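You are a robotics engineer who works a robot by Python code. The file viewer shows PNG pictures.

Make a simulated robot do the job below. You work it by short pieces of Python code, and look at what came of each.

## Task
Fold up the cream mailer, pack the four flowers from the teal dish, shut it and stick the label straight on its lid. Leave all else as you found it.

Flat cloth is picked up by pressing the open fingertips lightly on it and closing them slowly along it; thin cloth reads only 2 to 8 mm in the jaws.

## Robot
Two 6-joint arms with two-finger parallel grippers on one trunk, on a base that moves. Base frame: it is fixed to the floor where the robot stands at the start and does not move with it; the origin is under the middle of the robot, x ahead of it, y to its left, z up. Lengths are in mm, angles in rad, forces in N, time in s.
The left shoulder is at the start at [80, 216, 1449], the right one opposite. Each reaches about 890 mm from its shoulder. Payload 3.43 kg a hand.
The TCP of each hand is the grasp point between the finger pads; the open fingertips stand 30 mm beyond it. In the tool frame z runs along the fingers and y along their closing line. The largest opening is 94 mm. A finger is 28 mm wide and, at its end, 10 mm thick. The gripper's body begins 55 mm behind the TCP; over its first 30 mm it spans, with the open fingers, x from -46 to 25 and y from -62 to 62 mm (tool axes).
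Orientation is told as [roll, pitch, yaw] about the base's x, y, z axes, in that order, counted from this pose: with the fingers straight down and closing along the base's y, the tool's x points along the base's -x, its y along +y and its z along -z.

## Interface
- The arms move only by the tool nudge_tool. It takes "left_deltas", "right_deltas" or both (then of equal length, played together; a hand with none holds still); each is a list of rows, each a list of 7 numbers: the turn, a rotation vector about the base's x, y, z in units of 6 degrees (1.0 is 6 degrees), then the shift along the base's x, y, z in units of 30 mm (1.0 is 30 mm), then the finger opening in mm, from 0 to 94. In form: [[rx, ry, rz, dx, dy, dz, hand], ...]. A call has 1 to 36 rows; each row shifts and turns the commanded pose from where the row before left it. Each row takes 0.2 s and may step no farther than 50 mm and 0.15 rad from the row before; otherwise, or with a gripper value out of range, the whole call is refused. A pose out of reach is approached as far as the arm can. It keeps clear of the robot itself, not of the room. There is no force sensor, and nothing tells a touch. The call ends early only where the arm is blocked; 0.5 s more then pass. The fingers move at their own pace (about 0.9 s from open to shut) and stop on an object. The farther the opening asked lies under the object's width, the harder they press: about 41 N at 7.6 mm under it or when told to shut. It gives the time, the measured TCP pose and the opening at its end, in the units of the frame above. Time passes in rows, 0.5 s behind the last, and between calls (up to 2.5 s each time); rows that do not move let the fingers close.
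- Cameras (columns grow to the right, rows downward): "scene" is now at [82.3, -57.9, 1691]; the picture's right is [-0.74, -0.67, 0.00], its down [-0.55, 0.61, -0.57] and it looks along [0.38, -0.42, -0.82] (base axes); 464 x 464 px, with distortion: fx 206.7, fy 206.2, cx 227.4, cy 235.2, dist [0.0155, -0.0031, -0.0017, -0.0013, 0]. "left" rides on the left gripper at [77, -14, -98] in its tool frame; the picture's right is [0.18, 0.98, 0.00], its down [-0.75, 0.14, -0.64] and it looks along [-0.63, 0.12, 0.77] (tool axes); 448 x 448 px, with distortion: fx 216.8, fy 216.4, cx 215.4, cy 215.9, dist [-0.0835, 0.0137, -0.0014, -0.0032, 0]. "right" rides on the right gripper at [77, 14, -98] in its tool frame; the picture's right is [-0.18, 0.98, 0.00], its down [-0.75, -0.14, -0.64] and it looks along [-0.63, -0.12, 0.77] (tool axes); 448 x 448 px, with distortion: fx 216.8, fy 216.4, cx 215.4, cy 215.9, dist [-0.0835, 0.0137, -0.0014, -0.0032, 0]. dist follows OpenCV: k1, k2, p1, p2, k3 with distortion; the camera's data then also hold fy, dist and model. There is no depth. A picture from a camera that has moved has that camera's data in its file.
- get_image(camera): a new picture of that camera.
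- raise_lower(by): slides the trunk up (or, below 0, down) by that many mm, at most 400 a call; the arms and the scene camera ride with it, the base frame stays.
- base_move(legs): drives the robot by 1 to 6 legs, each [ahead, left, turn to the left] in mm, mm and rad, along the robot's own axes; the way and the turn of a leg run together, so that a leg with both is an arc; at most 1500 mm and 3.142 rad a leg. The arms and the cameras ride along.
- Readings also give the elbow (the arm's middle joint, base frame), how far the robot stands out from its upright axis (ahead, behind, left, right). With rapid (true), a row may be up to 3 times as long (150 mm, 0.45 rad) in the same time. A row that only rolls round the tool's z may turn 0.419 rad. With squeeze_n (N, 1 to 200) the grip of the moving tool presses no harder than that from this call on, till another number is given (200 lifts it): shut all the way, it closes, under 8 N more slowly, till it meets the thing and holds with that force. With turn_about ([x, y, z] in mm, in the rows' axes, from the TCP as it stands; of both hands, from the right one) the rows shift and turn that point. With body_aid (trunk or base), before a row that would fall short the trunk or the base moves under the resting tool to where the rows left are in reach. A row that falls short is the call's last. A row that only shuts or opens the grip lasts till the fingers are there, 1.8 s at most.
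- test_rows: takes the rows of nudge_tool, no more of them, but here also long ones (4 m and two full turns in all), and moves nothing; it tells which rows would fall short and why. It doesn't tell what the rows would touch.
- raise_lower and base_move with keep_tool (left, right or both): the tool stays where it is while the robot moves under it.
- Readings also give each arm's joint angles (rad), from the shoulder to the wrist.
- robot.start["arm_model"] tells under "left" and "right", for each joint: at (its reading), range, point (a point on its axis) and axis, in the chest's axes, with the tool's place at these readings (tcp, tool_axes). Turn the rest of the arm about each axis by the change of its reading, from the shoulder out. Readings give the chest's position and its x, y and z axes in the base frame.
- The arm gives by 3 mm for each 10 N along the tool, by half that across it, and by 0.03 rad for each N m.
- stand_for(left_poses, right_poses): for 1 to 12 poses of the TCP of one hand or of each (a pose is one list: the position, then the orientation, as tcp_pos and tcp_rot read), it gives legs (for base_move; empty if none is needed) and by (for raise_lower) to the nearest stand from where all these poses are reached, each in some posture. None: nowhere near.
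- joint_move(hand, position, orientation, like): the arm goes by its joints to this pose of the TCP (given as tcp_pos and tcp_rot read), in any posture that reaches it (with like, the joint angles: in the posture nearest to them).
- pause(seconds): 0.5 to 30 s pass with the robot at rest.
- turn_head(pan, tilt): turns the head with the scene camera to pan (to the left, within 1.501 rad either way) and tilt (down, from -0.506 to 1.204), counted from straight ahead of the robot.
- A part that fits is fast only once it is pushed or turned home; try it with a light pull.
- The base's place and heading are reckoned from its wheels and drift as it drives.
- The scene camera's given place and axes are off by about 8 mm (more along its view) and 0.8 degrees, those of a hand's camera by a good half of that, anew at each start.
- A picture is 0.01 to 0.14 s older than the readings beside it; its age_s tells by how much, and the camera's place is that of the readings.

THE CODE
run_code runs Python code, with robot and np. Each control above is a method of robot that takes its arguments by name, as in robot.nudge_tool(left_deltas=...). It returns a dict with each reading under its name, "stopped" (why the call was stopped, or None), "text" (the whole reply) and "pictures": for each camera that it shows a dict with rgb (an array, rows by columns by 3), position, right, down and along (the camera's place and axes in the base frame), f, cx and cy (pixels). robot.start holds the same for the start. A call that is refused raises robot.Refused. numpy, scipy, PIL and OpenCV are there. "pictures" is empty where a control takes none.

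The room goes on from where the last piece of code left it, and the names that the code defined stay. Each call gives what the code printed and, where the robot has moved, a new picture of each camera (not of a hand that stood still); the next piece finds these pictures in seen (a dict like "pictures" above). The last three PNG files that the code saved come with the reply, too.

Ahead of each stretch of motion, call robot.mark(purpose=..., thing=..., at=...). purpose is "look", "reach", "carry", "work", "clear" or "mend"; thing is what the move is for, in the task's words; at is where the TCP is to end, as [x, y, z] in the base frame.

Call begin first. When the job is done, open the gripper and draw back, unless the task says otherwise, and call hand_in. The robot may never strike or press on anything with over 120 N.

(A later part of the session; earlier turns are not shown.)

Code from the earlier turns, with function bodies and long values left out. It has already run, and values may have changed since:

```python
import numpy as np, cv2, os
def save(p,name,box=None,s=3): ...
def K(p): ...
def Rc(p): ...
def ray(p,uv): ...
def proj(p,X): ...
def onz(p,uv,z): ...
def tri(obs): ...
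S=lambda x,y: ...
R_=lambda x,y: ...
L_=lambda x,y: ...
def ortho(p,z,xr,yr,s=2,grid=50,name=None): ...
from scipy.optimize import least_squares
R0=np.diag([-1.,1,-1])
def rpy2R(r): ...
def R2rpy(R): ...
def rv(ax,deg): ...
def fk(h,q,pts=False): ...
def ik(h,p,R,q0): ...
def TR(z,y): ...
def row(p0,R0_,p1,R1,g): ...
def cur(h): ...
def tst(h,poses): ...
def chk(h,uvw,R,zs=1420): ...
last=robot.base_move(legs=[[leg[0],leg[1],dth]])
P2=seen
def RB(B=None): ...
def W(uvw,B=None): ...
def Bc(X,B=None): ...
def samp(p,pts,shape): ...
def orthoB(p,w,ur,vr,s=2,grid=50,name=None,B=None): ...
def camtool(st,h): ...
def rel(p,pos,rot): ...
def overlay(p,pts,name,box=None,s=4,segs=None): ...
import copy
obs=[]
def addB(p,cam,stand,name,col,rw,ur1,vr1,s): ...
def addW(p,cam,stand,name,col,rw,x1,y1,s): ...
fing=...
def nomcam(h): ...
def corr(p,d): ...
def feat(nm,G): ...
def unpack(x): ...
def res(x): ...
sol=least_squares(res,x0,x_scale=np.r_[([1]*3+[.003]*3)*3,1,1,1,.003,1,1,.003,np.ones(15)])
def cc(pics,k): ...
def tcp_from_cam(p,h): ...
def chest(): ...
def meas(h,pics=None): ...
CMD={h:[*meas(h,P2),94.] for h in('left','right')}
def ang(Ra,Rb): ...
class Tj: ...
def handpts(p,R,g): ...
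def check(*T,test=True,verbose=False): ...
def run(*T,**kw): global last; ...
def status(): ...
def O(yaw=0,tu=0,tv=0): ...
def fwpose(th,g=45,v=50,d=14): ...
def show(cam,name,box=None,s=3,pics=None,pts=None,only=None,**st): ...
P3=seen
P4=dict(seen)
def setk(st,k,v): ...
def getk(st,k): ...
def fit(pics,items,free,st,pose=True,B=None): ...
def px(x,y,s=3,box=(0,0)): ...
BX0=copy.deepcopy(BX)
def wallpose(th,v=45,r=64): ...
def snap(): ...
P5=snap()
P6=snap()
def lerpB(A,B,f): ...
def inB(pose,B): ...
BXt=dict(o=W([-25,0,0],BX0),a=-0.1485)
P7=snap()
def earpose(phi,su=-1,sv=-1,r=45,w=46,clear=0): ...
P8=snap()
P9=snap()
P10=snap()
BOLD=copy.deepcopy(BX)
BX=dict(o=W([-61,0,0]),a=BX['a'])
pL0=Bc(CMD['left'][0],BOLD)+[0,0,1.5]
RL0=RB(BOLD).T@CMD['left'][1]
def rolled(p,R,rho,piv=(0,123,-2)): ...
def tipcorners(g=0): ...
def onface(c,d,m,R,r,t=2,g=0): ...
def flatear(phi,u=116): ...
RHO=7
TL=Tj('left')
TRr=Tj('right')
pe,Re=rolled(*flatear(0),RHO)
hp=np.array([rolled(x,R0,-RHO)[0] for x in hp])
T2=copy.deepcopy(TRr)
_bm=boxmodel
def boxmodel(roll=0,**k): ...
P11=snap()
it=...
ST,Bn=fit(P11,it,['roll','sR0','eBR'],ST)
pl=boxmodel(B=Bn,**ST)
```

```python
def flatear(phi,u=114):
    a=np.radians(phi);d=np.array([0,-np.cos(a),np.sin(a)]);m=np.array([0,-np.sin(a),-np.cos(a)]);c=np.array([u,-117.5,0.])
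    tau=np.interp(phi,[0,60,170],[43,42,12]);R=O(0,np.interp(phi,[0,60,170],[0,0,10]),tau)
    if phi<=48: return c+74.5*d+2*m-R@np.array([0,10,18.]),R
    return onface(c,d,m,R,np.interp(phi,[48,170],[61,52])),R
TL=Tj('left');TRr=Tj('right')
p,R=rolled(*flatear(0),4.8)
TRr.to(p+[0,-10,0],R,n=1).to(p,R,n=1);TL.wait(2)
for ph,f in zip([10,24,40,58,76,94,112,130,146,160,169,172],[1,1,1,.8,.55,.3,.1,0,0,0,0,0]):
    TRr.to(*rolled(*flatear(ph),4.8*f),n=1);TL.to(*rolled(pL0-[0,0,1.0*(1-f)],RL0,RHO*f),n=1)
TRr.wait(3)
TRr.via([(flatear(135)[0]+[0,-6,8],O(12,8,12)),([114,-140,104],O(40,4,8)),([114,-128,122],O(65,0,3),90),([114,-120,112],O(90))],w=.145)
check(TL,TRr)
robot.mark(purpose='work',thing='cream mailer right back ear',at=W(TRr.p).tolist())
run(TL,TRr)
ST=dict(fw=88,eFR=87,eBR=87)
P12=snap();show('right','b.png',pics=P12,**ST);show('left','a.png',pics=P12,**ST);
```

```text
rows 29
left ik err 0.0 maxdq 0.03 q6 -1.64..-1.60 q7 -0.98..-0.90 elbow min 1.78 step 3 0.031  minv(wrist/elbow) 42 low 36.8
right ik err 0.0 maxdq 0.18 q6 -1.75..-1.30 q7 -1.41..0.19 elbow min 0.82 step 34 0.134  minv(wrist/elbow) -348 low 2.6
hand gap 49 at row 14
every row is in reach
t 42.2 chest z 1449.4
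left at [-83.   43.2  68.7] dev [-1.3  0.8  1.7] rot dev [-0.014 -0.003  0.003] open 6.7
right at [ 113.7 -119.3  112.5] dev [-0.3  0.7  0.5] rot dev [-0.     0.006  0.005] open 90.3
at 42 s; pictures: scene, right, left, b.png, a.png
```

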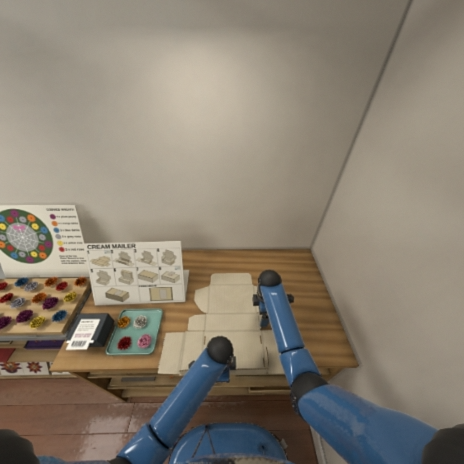

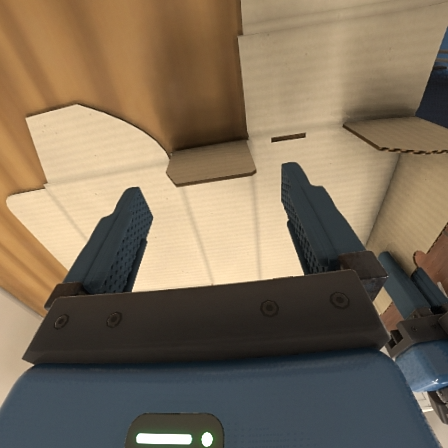

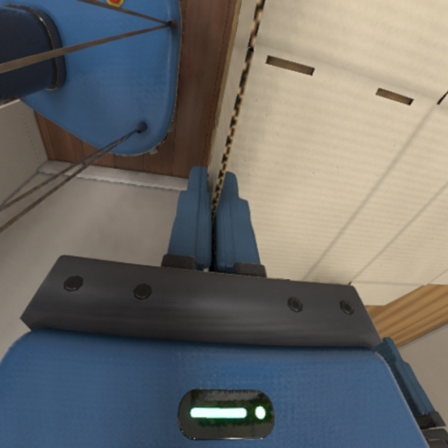

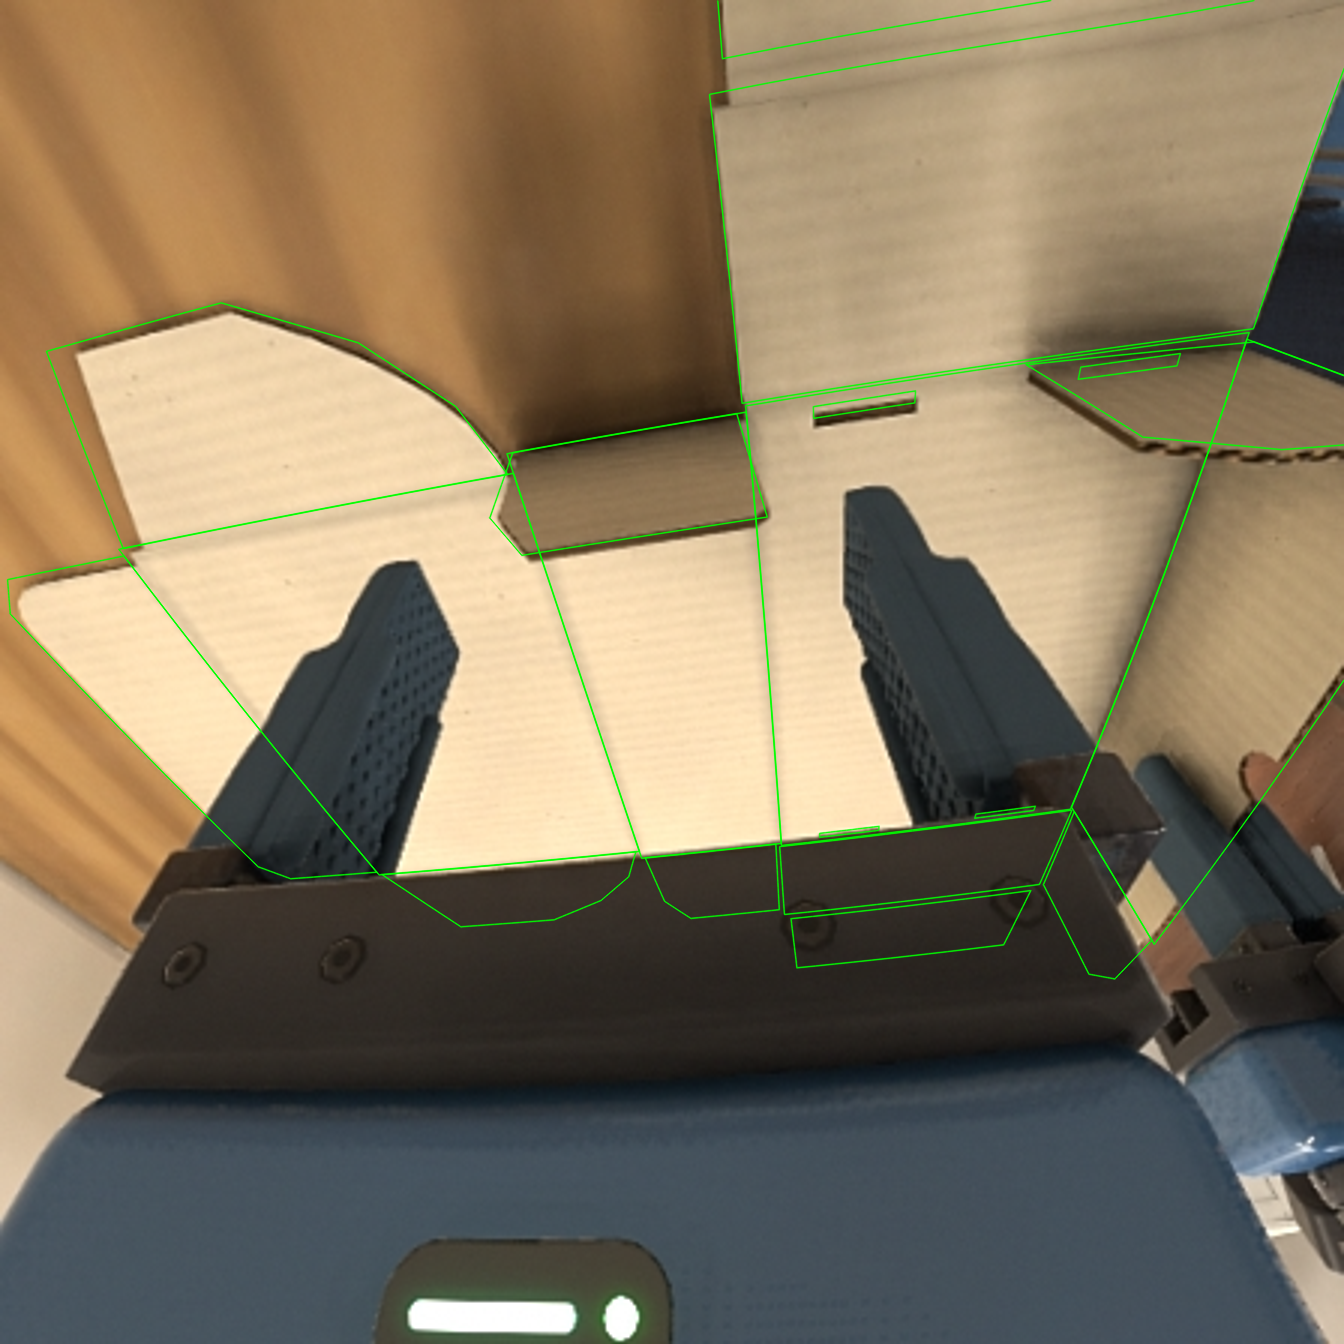

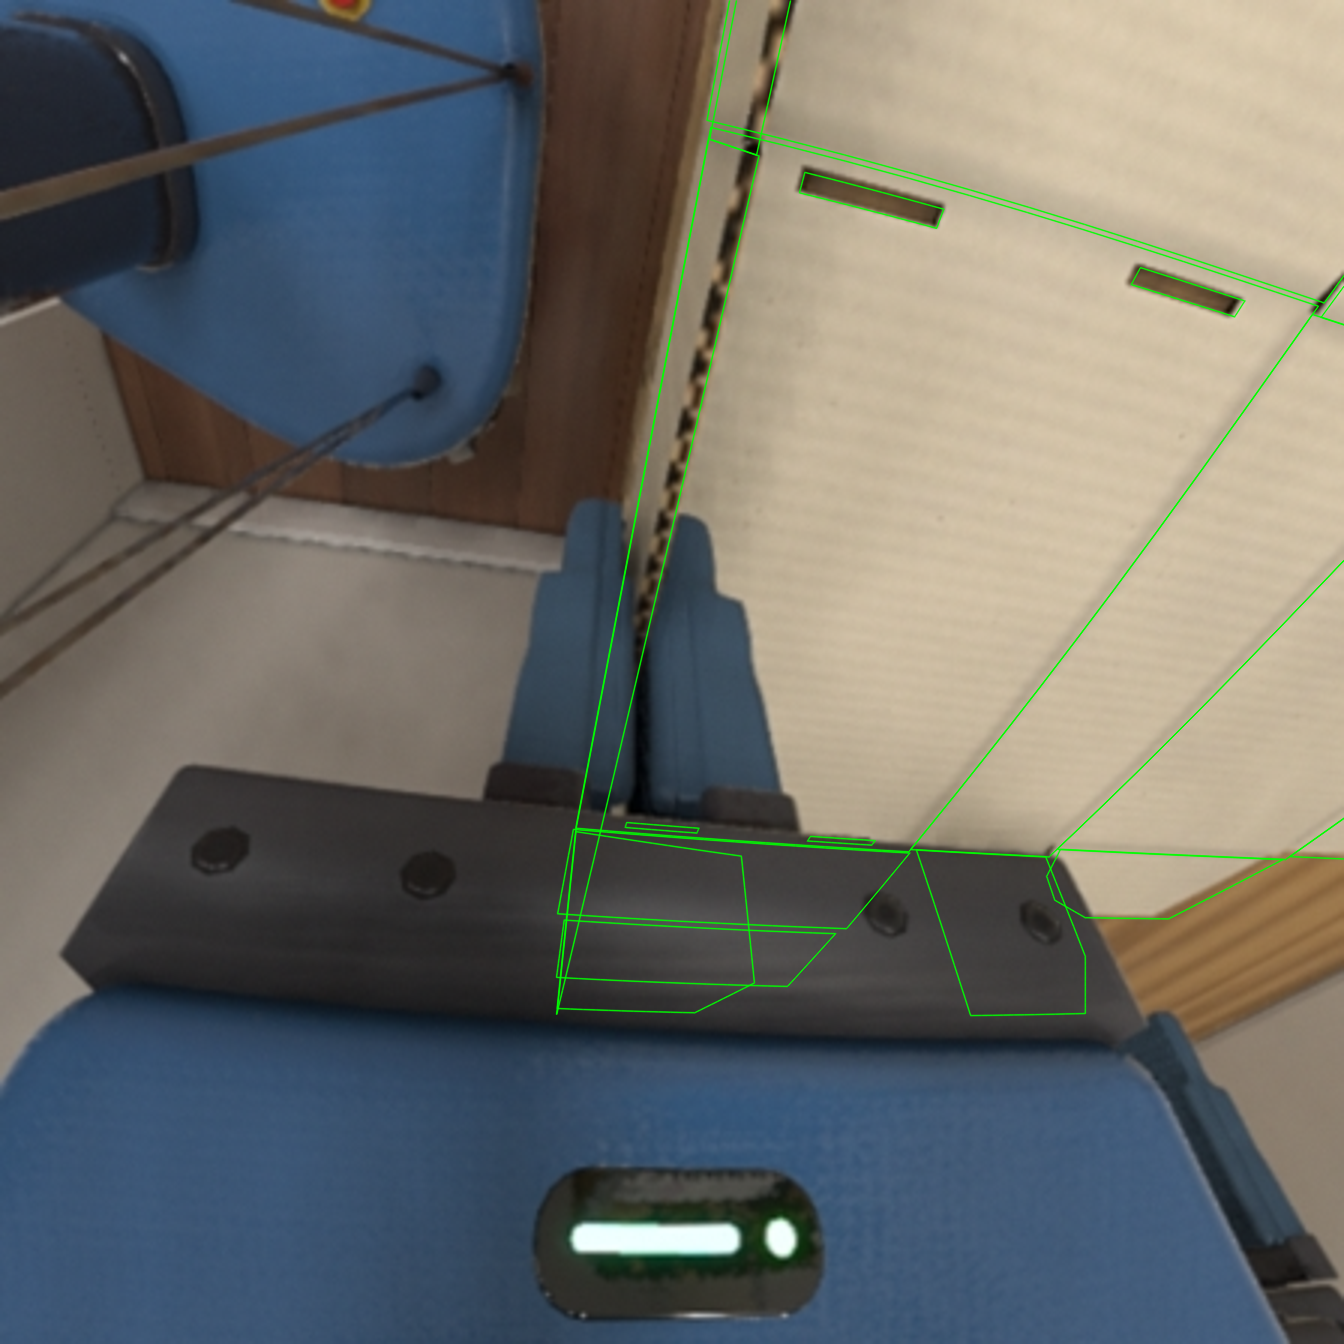

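```python
def findslot(p,B,su,sv):
    s=4;us=np.arange(su*42+28,su*42-28,-1/s);vs=np.arange(sv*116.3+11,sv*116.3-11,-1/s)
    V,U=np.meshgrid(vs,us);pts=W(np.stack([U.ravel(),V.ravel(),0*U.ravel()],1),B)
    im=samp(p,pts,U.shape).astype(float).mean(2)
    bg=np.median(im)
    if bg<110 or np.linalg.norm(pts.mean(0)-p['position'])>300: return None
    m=(im<0.5*(bg+np.percentile(im,3))+5).astype(np.uint8);n,lab,stt,cen=cv2.connectedComponentsWithStats(m)
    for i in range(1,n):
        x,y,w,h,a=stt[i]
        if 28<h/s<38 and 2.5<w/s<7.5 and a/s/s>70: return proj(p,W([us[0]-cen[i][1]/s,vs[0]-cen[i][0]/s,0],B))[0]
def shifted(B,du,dv,da): return dict(o=W([du,dv,0],B),a=B['a']+np.radians(da))
Bp4=shifted(BX0,16.5,1.4,-4.9);Bp5=shifted(Bp4,9.6,-.5,-1.7)
EP=[([P2,P3],BX0),([P4],Bp4),([P5,P6],Bp5),([P7],shifted(BXt,3.4,0,0)),([P8,P9,P10],BOLD),([P12],BX)]
so=[];pid=0
for e,(PS,B) in enumerate(EP):
    for Pp in PS:
        for cam in('left','right'):
            got=[]
            for su in(1,-1):
                for sv in(1,-1):
                    uv=findslot(cc(Pp,cam),B,su,sv)
                    if uv is not None: so.append((e,pid,Pp[cam],cam,su,sv,uv));got.append((su,sv))
            if got: pid+=1
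            print(e,cam,got)
def res2(x):
    r=list(res(x[:40])[:2*len(obs)]);D,B2_,B0_,G,fw,fz=unpack(x[:40])
    for cam,sp,sr in (('left',4,.006),('right',4,.006),('scene',6,.009)): r+=list(D[cam][:3]/sp)+list(D[cam][3:]/sr)
    for h in fing:
        q=corr(nomcam(h),D[h])
        for (sx,y),(a,b) in fing[h]: r+=list((proj(q,[sx*fw+x[40],y,fz])[0]-[(a+.5)/4-.5+20,(b+.5)/4-.5+140])/0.6)
    r+=[(fw-14)/1,(fz-30)/1,x[40]/3]
    E=x[41:41+15].reshape(5,3);N=x[56:].reshape(-1,3);r+=list(N.ravel()/0.8)
    for e,i,p,cam,su,sv,uv in so:
        B=B2_ if e==0 else shifted(dict(o=np.r_[EP[e][1]['o'][:2],B2_['o'][2]],a=EP[e][1]['a']),*E[e-1])
        r+=list((proj(corr(p,D[cam]),W([su*G['su'],sv*G['sv'],0],B)+N[i])[0]-uv)/0.4)
    return np.array(r)
sol2=least_squares(res2,np.r_[sol.x,0,np.zeros(15+3*pid)],x_scale='jac')
D2,B2n,_,G2,fw,fz=unpack(sol2.x[:40]);print(D2,B2n,{k:round(v,1) for k,v in G2.items()},fw,fz,sol2.x[40],sol2.x[41:56].reshape(5,3),np.sqrt(np.mean(sol2.fun**2)))
print(np.sqrt(np.diag(np.linalg.inv(sol2.jac.T@sol2.jac)))[[0,1,2,3,4,5,6,7,8,9,10,11,20,40]])
```

```text
0 left []
0 right []
0 left [(1, 1), (-1, 1)]
0 right [(-1, -1)]
1 left [(1, 1), (-1, 1)]
1 right [(-1, -1)]
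2 left [(1, 1), (-1, 1)]
2 right [(-1, -1)]
2 left [(1, 1), (-1, 1)]
2 right [(-1, -1)]
3 left [(-1, 1)]
3 right []
4 left [(1, 1), (-1, 1)]
4 right [(1, -1)]
4 left [(1, 1), (-1, 1)]
4 right []
4 left [(1, 1), (-1, 1)]
4 right [(1, -1)]
5 left [(1, 1), (-1, 1)]
5 right [(1, -1)]
{'left': array([ 2.298, -3.212,  3.502, -0.003,  0.006,  0.006]), 'right': array([ 3.068, -6.915,  5.573,  0.001, -0.002, -0.004]), 'scene': array([ 0.177,  0.87 ,  0.479, -0.002,  0.002,  0.007])} {'o': array([ 569.897, -507.577,  801.   ]), 'a': np.float64(-0.14990249737838834)} {'su': np.float64(41.9), 'sv': np.float64(116.4), 'tu': np.float64(73.8), 'tv': np.float64(284.1), 'ou': np.float64(80.4), 'ov': np.float64(201.8), 'eu': np.float64(139.4), 'ev': np.float64(195.0), 'fu': np.float64(157.1), 'fv': np.float64(120.1), 'nu': np.float64(146.9), 'lu': np.float64(159.0), 'lv': np.float64(112.7)} 13.353651873530614 28.599265372425922 1.016700691417282 [[ -0.23    0.297  -0.392]
 [  0.896   1.271  -0.174]
 [-34.896  -6.496 -16.658]
 [  0.039   0.742  -0.309]
 [ -0.445   1.76   -0.19 ]] 0.5075759506187008
code32:40: RuntimeWarning: invalid value encountered in sqrt
  print(np.sqrt(np.diag(np.linalg.inv(sol2.jac.T@sol2.jac)))[[0,1,2,3,4,5,6,7,8,9,10,11,20,40]])
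[0.377 0.805 0.846 0.002 0.002 0.002 0.356 0.718 0.834 0.003 0.002 0.002 0.832 0.571]
at 42 s; pictures: none, as the robot has not moved
```

```python
sol3=least_squares(lambda x:np.r_[res2(x),(x[20]-802.8)/.3,x[47:50]*.01],sol2.x*np.r_[np.ones(47),0,0,0,np.ones(len(sol2.x)-50)],x_scale='jac')
DC,B2n,_,G2,fw,fz=unpack(sol3.x[:40]);print(DC,B2n,{k:round(v,1) for k,v in G2.items()},fw,fz,sol3.x[40],sol3.x[41:56].reshape(5,3),np.sqrt(np.mean(sol3.fun**2)))
BX=shifted(BX,*sol3.x[53:56])
it=[('right',px(530,559),'eBR',2),('right',px(767,518),'eBR',1),('right',px(1030,378),'eFR',1),('right',px(1140,447),'eFR',2),('right',px(500,516),'eBR',3)]
ST,_=fit(P12,it,['eBR','eFR','fw'],ST,pose=False)
def hook(be,g=90,a=42,h=73.3,v=-121):
    b=np.radians(be);tip=np.array([79+h*np.cos(b)-a*np.sin(b),v,h*np.sin(b)+a*np.cos(b)])
    return tip+[-g/2,0,30]
TRr=Tj('right')
TRr.via([([114.5,-121,85],None),(hook(0)+[6,0,0],None)],v=16)
for be in (0,6,14,23,32,41,50,59,68,76,83,88): TRr.to(hook(be),n=1)
TRr.to(hook(90)+[0,0,0.5],n=1)
check(TRr)
print(TRr.p)
show('right','b.png',pics=P12,**ST);
```

```text
{'left': array([ 2.344, -2.267,  2.325, -0.002,  0.006,  0.006]), 'right': array([ 3.009, -6.103,  4.361,  0.001, -0.002, -0.004]), 'scene': array([ 0.192,  0.416, -0.22 , -0.002,  0.002,  0.007])} {'o': array([ 569.644, -507.496,  802.593]), 'a': np.float64(-0.14978862215036184)} {'su': np.float64(41.9), 'sv': np.float64(116.4), 'tu': np.float64(73.7), 'tv': np.float64(284.0), 'ou': np.float64(80.4), 'ov': np.float64(201.8), 'eu': np.float64(139.4), 'ev': np.float64(194.9), 'fu': np.float64(157.0), 'fv': np.float64(120.1), 'nu': np.float64(146.8), 'lu': np.float64(158.9), 'lv': np.float64(112.7)} 13.371051876747742 27.324012474281794 1.0352647081914765 [[-0.345  0.398 -0.406]
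 [ 0.335  1.425 -0.075]
 [ 0.011  0.49  -0.374]
 [-0.057  0.845 -0.32 ]
 [-0.48   1.765 -0.194]] 0.5209108915017507
shift [0. 0. 0.] turn 0.0 {'fw': np.float64(87.6), 'eFR': np.float64(87.5), 'eBR': np.float64(86.2)} res [-0.8 -0.8  1.   0.5 -1.7 -1.   0.3  0.6 -1.5  1.4]
rows 16
right ik err 0.0 maxdq 0.06 q6 -1.79..-1.59 q7 -1.41..-1.35 elbow min 1.33 step 13 0.000  minv(wrist/elbow) -192 low 42.0
hand gap 70 at row 12
every row is in reach
[  -8.  -121.   103.8]
at 42 s; pictures: scene, b.png
```

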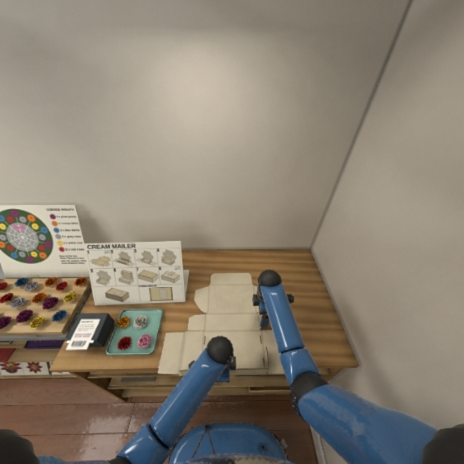

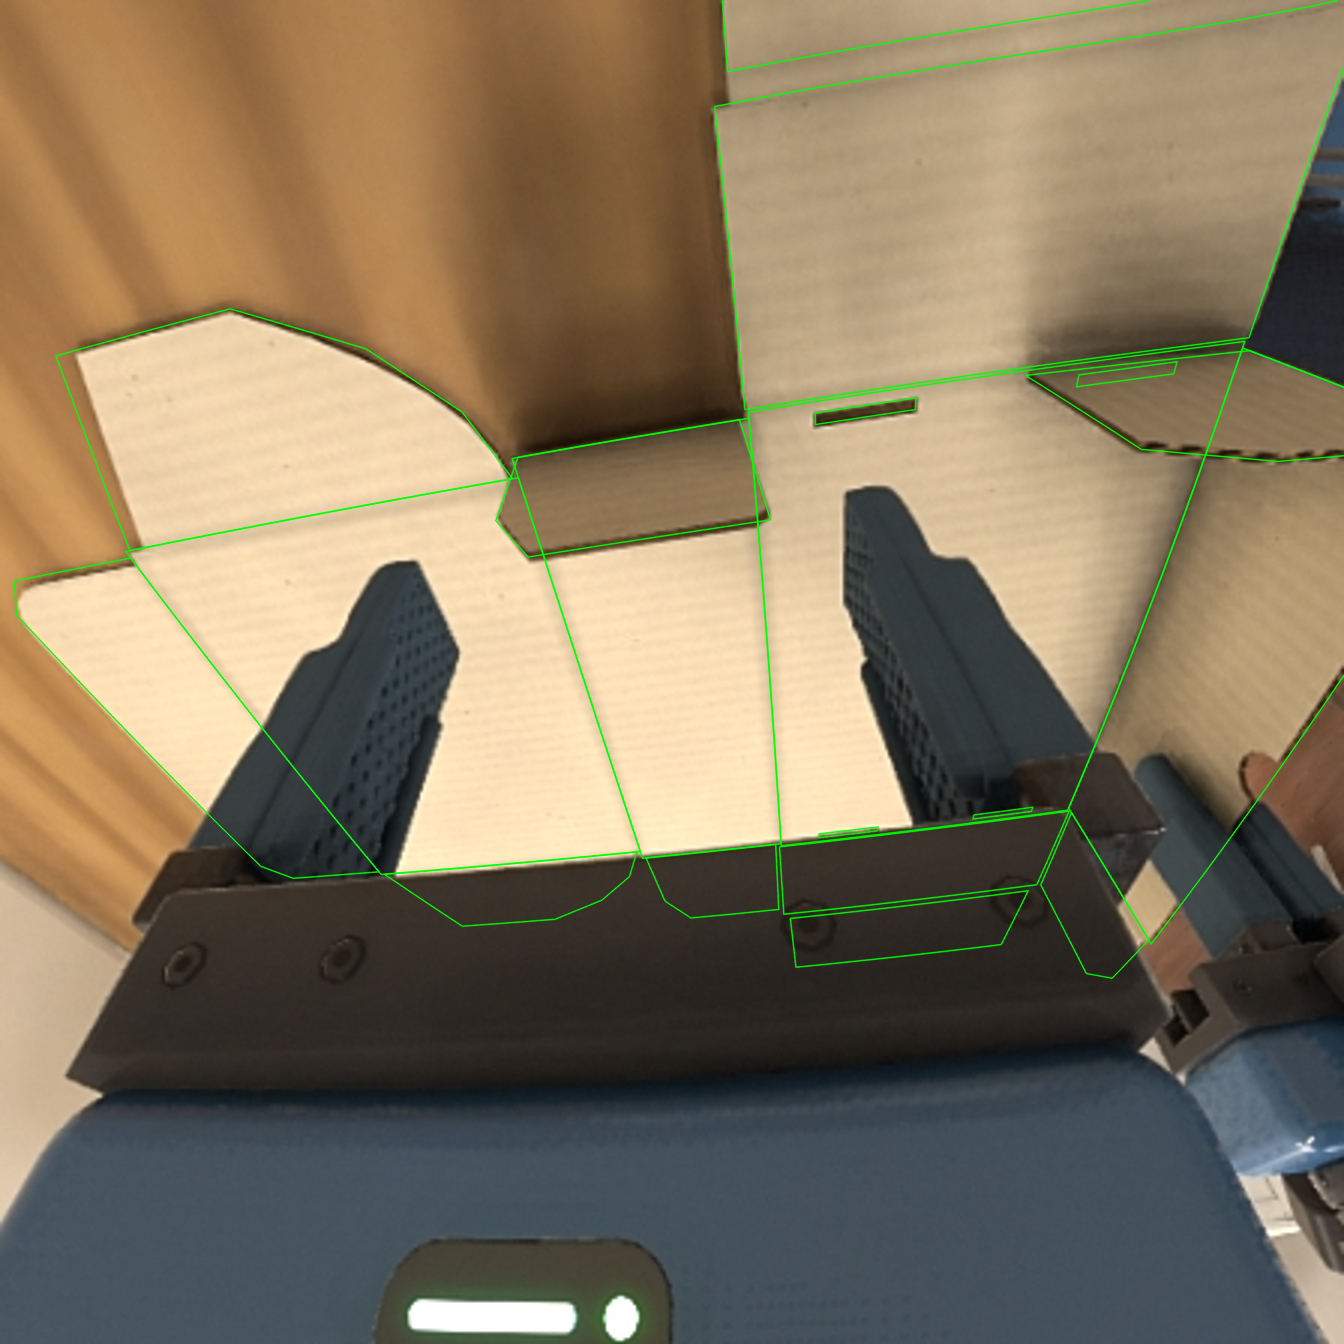

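```python
def hook(be,g,tilt=0,a=40,h=73.2,v=-121.5):
    b=np.radians(be);tip=np.array([79+h*np.cos(b)-a*np.sin(b),v,h*np.sin(b)+a*np.cos(b)])
    R=O(90,-tilt);return tip-R@np.array([0,-g/2,30]),R,g
print(O(90)[:,1])
TRr=Tj('right')
TRr.via([([114,-121.5,88],None),(hook(0,90)[0]+[6,0,0],None)],v=16)
for be,g,tl in zip((0,6,14,23,32,41,50,59,68,76,83,88,90),(90,90,90,90,90,86,83,80,80,80,80,80,80),(0,0,0,0,1,2,3,3,3,3,3,2.5,0)): TRr.to(*hook(be,g,tl),n=1)
check(TRr,test=False);print(TRr.p, handpts(*TRr.L[-3])[[0,1,20,21]])
robot.mark(purpose='work',thing='cream mailer back wall',at=W(TRr.p).tolist())
run(TRr)
ST.update(bw=90)
P13=snap();show('right','b.png',pics=P13,**ST);show('left','a.png',pics=P13,**ST);show('scene','c.png',(130,200,380,420),5,pics=P13,**ST);
```

```text
[-1.  0.  0.]
rows 16
right ik err 0.0 maxdq 0.06 q6 -1.84..-1.59 q7 -1.41..-1.35 elbow min 1.32 step 14 0.044  minv(wrist/elbow) -190 low 40.0
hand gap 70 at row 13
[  -1.  -121.5  103.2] [[ -31.671 -107.5     81.716]
 [ -41.658 -107.5     82.239]
 [  48.219 -107.5     77.529]
 [  58.205 -107.5     77.006]]
t 46.0 chest z 1449.1
left at [-84.8  40.6  68.5] dev [-3.4  0.2  1.5] rot dev [-0.005 -0.004 -0.014] open 6.7
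right at [  -2.1 -121.4  117. ] dev [-1.1  0.1 13.8] rot dev [-0.012 -0.044 -0.003] open 79.0
at 46 s; pictures: scene, right, left, b.png, a.png, c.png
```

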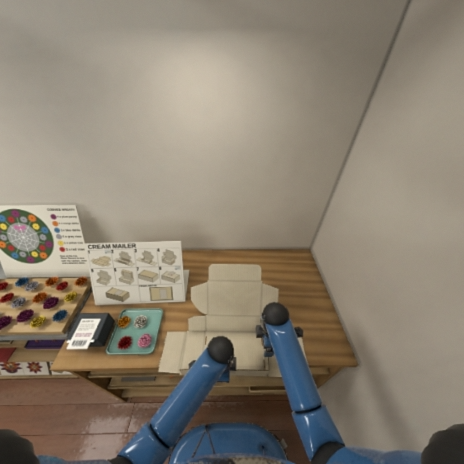

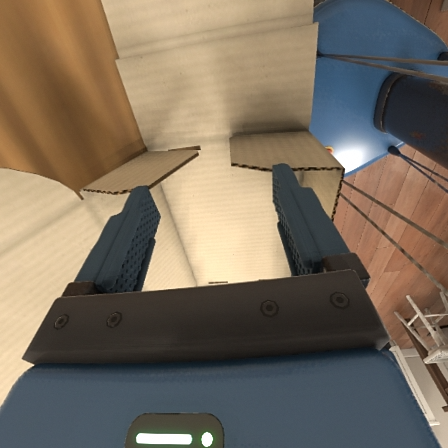

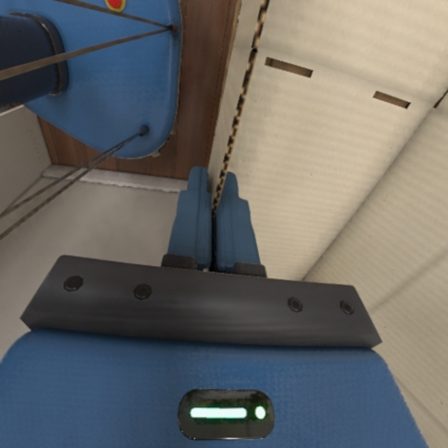

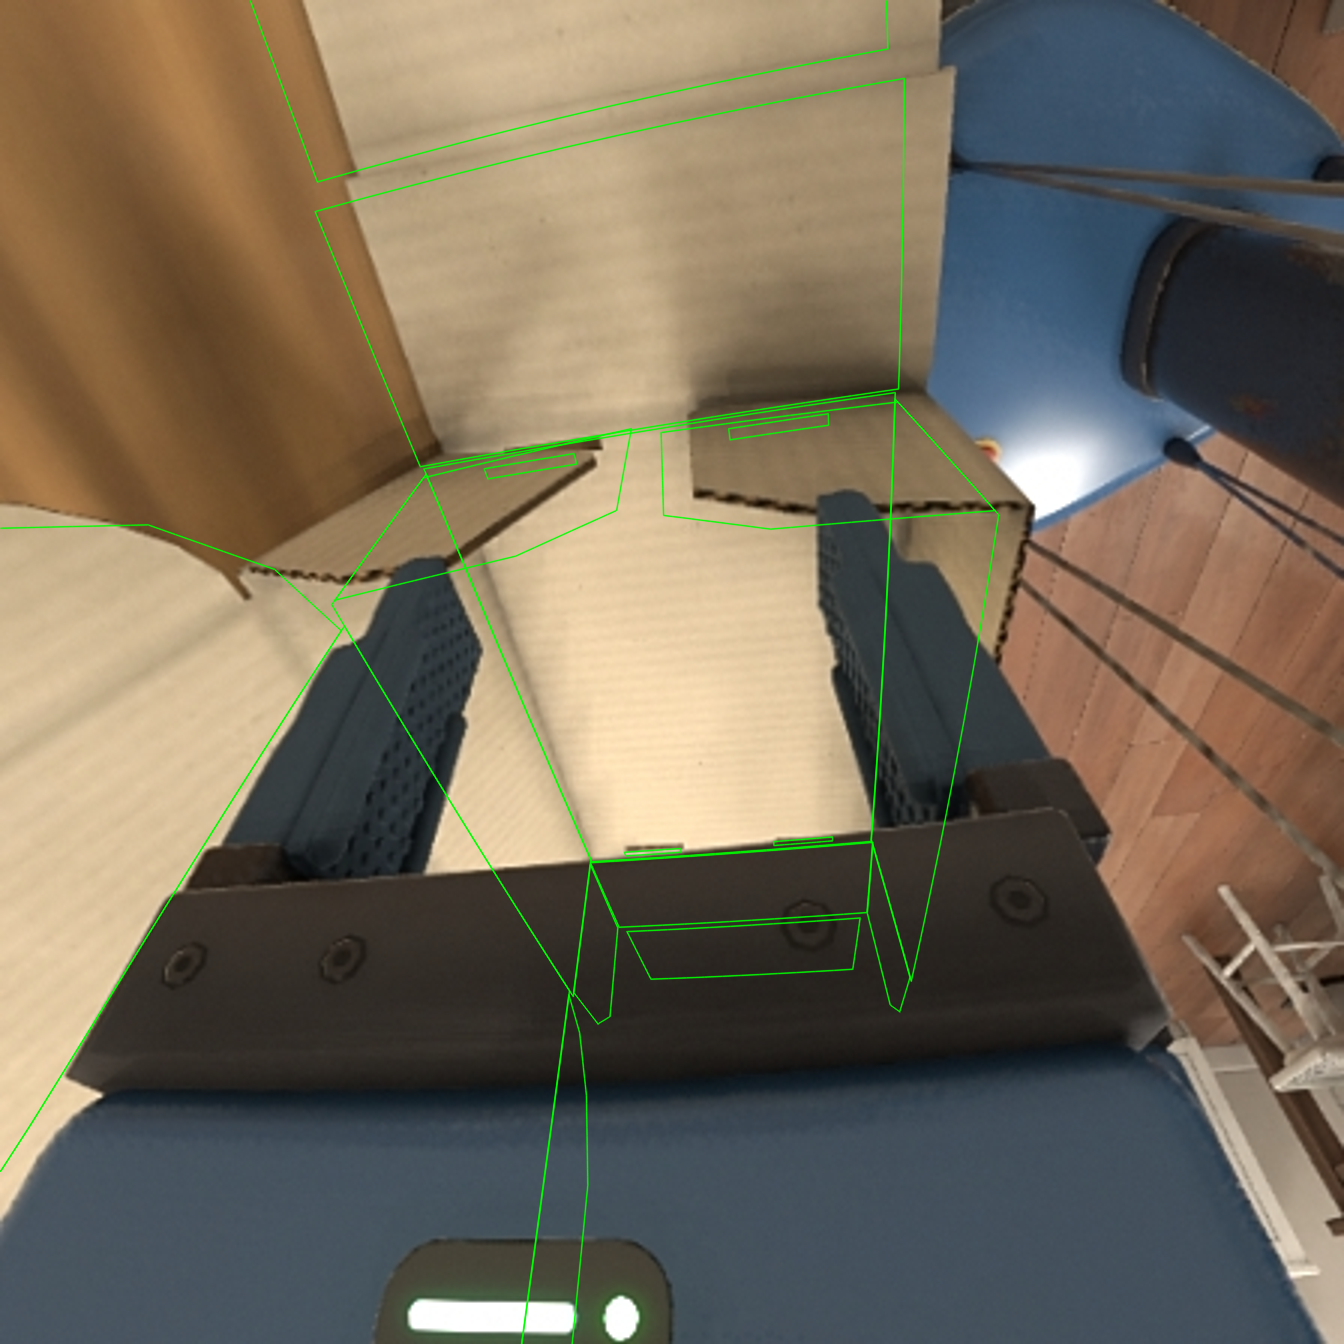

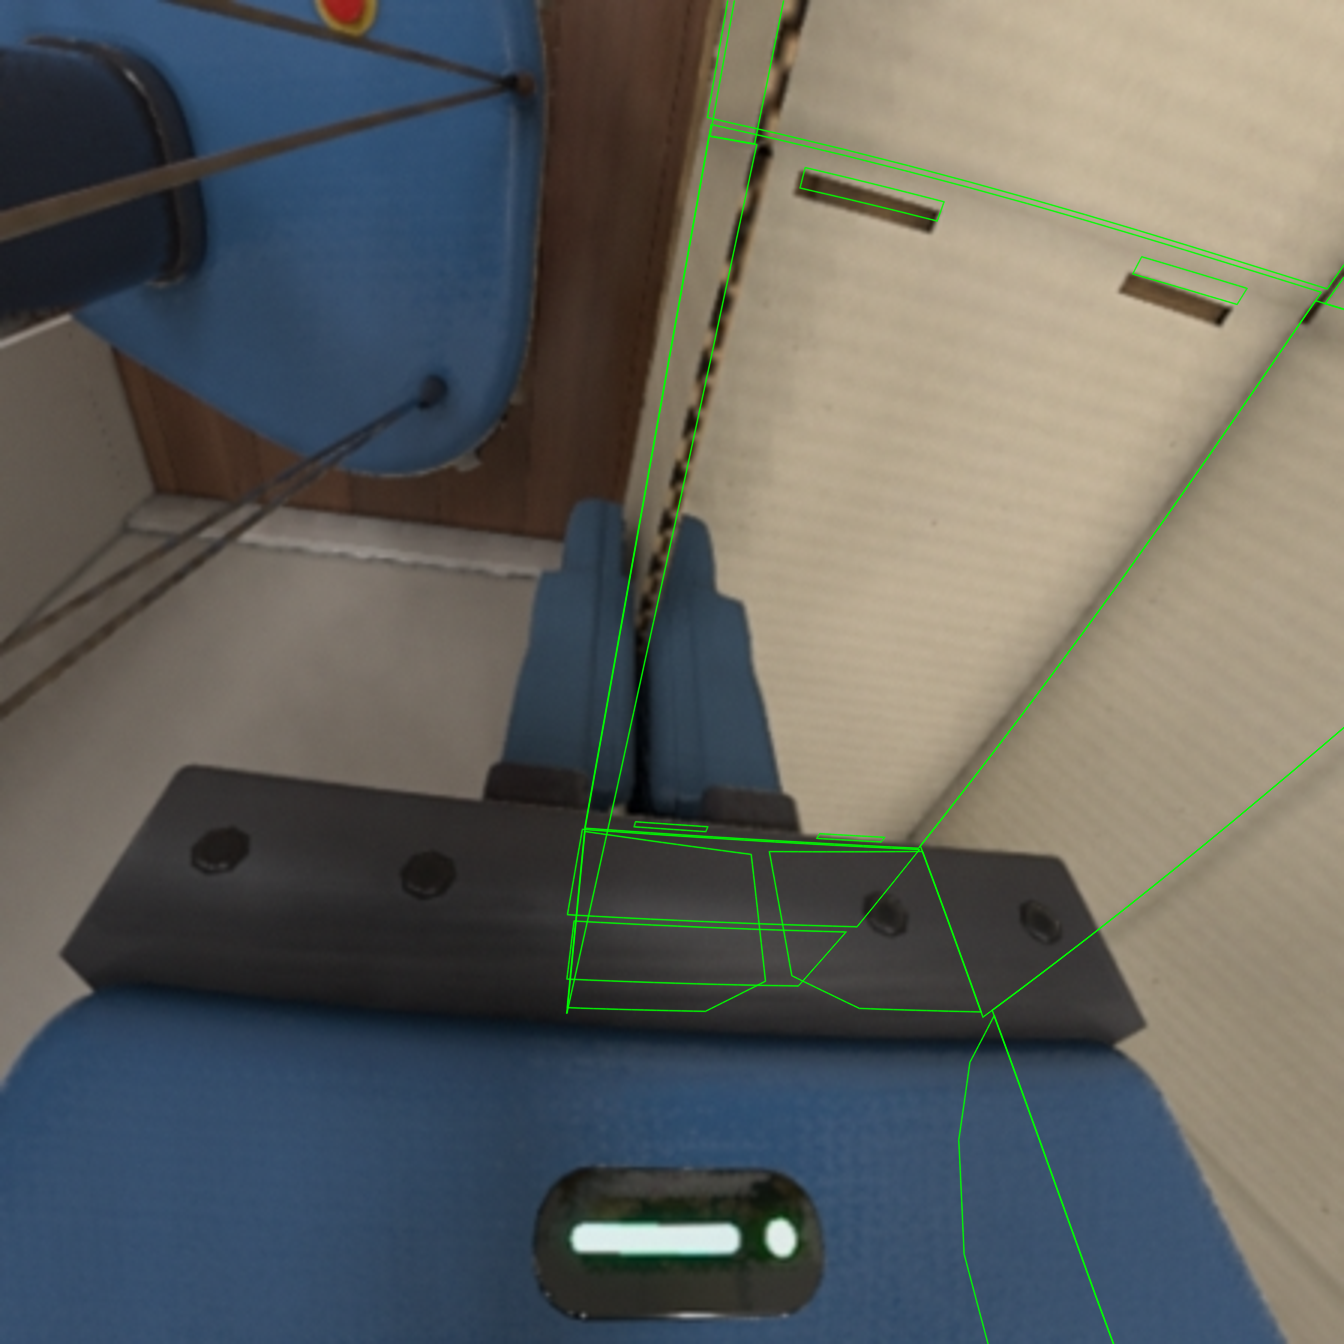

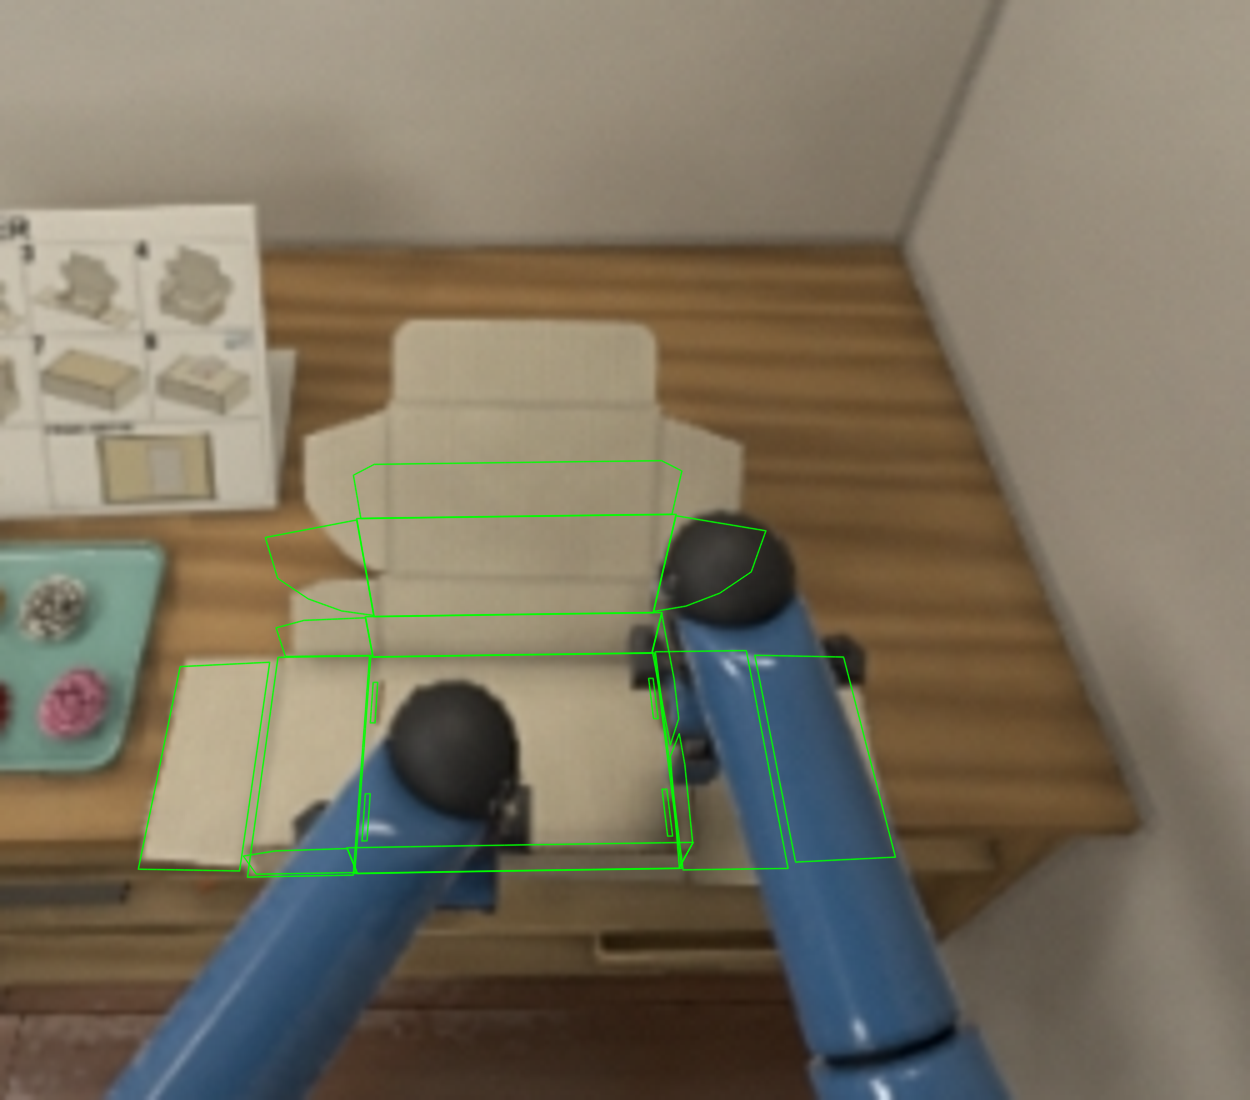

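```python
print(last['text'])
SB2=(130,200)
it=[('left',px(801,170),'slot-1L',2),('left',px(932,233),'slot-1L',0),('left',px(1130,272),'slot1L',3),('left',px(1222,326),'slot1L',1),
('right',px(345,182),'oR',2),('right',px(955,68),'oR',1),('right',px(1030,507),'fw',1),('right',px(695,494),'eFR',2),('right',px(689,414),'eFR',1),('right',px(595,463),'eBR',1),('right',px(520,515),'eBR',(1,2)),('right',px(247,570),'eBR',4),('right',px(248,598),'dR',0),
('scene',px(520,403,5,SB2),'lid',(1,2)),('scene',px(520,320,5,SB2),'tuck',(2,3))]
ST2,Bn=fit(P13,it,['bw','eBR','eFR','fw','lid'],dict(ST,bw=60))
pl=boxmodel(B=Bn,**ST2);print(Bc(pl['eBR']).round(1),Bc(pl['eFR']).round(1))
p,R=meas('right');print(Bc(p+(np.array([[0,y,30] for y in(-49,-40,40,49)])@R.T)).round(1))
show('right','b.png',pics=P13,B=Bn,**ST2);save(P13['right'],'a.png',(60,120,230,230),8)
```

```text
t: 46.0
left_tcp_pos: [408.0, -440.6, 870.6]
left_tcp_rot: [0.022, -0.005, -1.733]
left_opening: 6.7
left_joint angles: [-0.675, -0.129, 0.0, 1.785, -0.007, -1.639, -0.911]
left_elbow: [190.6, -206.7, 1085.9]
right_tcp_pos: [466.0, -612.4, 918.9]
right_tcp_rot: [-0.044, 0.012, 1.423]
right_opening: 79.0
right_joint angles: [-0.236, -0.066, 0.0, 1.873, -0.021, -1.77, -1.34]
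right_elbow: [147.9, -637.6, 1086.8]
right joints allow a turn about the tool's z of: [4.363, -1.571]
trunk travel left (down, up): [-780.0, 60.0]
robot x, y, heading: [86.0, -411.4, -0.145]
stands out: [461.0, 379.0, 374.0, 373.0]
chest position: [81.1, -413.0, 1449.1]
chest axes: [[0.989, -0.148, 0.0033], [0.148, 0.989, -0.0003], [-0.0032, 0.0008, 1.0]]
head pan, tilt: [-0.002, 0.75]
shift [-4.9 -2.8  0. ] turn -2.1 {'fw': np.float64(89.0), 'eFR': np.float64(86.7), 'eBR': np.float64(83.9), 'bw': np.float64(57.8), 'lid': np.float64(-0.7)} res [-0.1  0.2 -0.7 -1.2 -0.1  0.3 -0.2 -0.8  0.  -1.4 -0.6  0.8  0.6  1.3 -0.7 -0.  -0.3  0.1  2.  -0.7  0.3 -1.9 -0.2 -2.2 -0.1 -0.1  0.1]
[[  71.3 -125.6    2.5]
 [   8.9 -131.3   42.8]
 [  38.7 -132.4   90.2]
 [  66.3 -130.7   88.3]
 [ 110.1 -127.    64.3]] [[ -88.2 -119.9    3. ]
 [ -14.1 -126.9    5.3]
 [ -15.1 -126.8   61.3]
 [ -39.7 -124.5   73.9]
 [ -89.5 -119.8   76. ]]
[[  48.2 -121.9   89.2]
 [  39.2 -121.8   88.8]
 [ -40.8 -121.6   85.3]
 [ -49.7 -121.6   84.9]]
at 46 s; pictures: b.png, a.png
```

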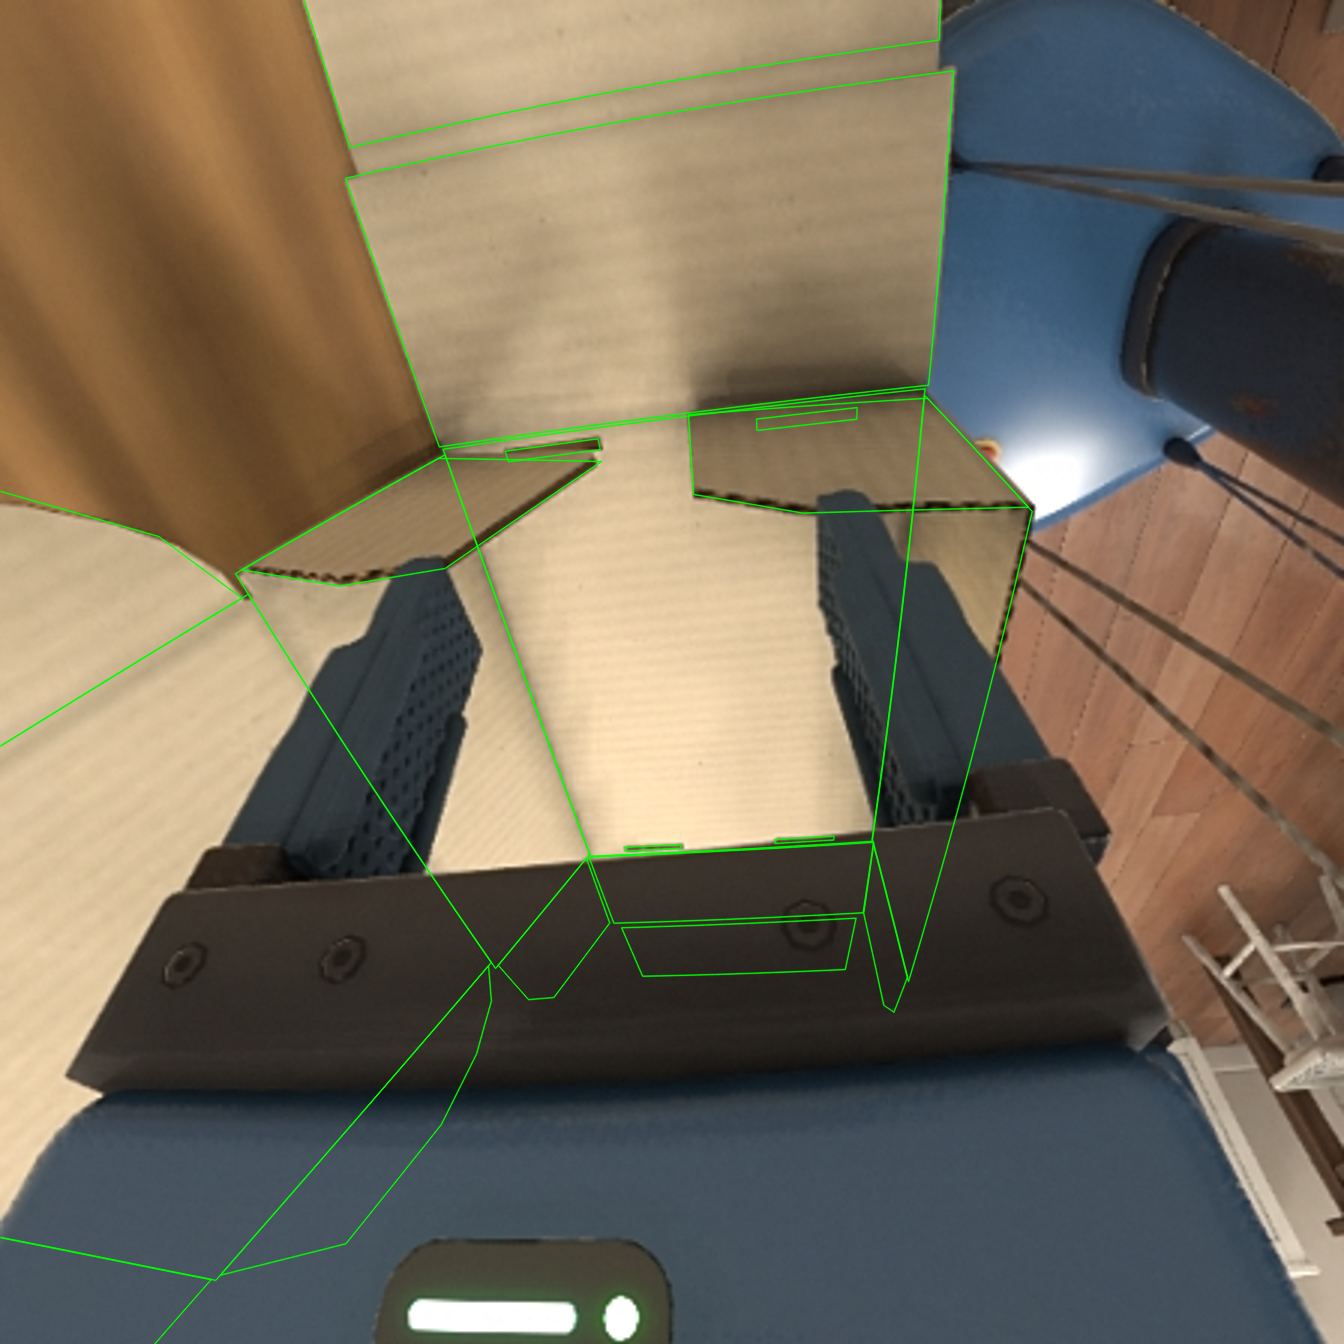

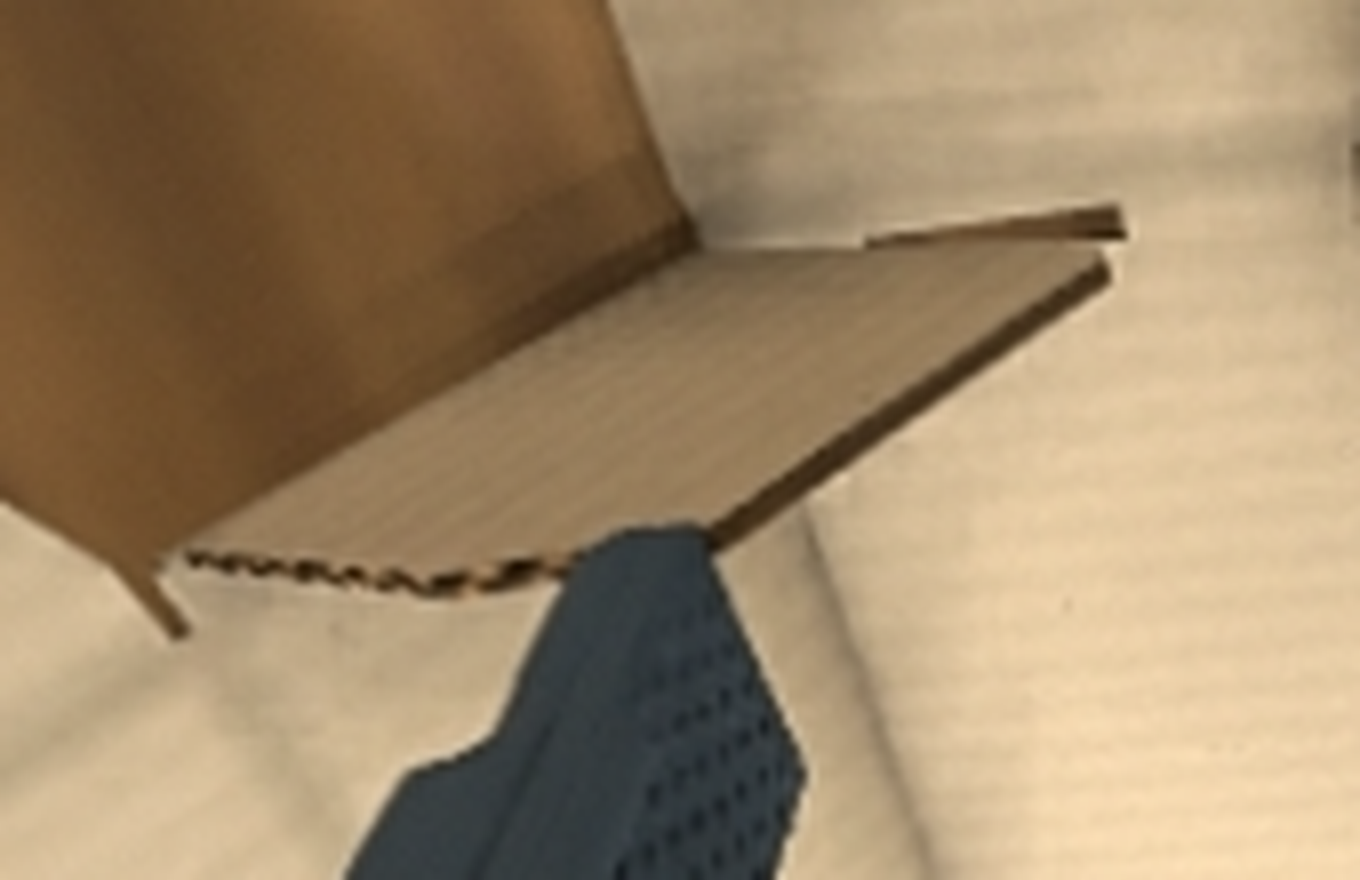

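```python
def corner(be,g,tilt=0,u0=75,dz=-3,v=-124):
    b=np.radians(be);tip=np.array([u0+60*np.cos(b)-74.1*np.sin(b)+.5,v,60*np.sin(b)+74.1*np.cos(b)+max(0,7*np.tan(np.radians(be-62+tilt)))+dz])
    R=O(90,-tilt);return tip-R@np.array([0,-g/2,30]),R,g
TRr=Tj('right')
TRr.to([-4.5,-122,110],n=1).to(*corner(66,80,dz=-4),n=1).to(*corner(72,80,2),n=2)
print([x[0].round(1) for x in TRr.L])
robot.mark(purpose='mend',thing='cream mailer back wall',at=W(TRr.p).tolist())
run(TRr)
ST.update(bw=72,eBR=84)
P14=snap();show('right','b.png',pics=P14,**ST);
```

```text
[array([  -1. , -121.5,  103.2]), array([  -4.5, -122. ,  110. ]), array([  -7.8, -124. ,  111.4]), array([ -11.6, -124. ,  110.6]), array([ -15.4, -124. ,  109.8])]
t 47.0 chest z 1448.5
left at [-83.4  40.8  68.1] dev [-2.   0.4  1.1] rot dev [-0.009 -0.    -0.016] open 6.7
right at [ -14.2 -123.4  114.1] dev [1.2 0.6 4.3] rot dev [-0.003 -0.016  0.002] open 79.8
at 47 s; pictures: scene, right, b.png
```

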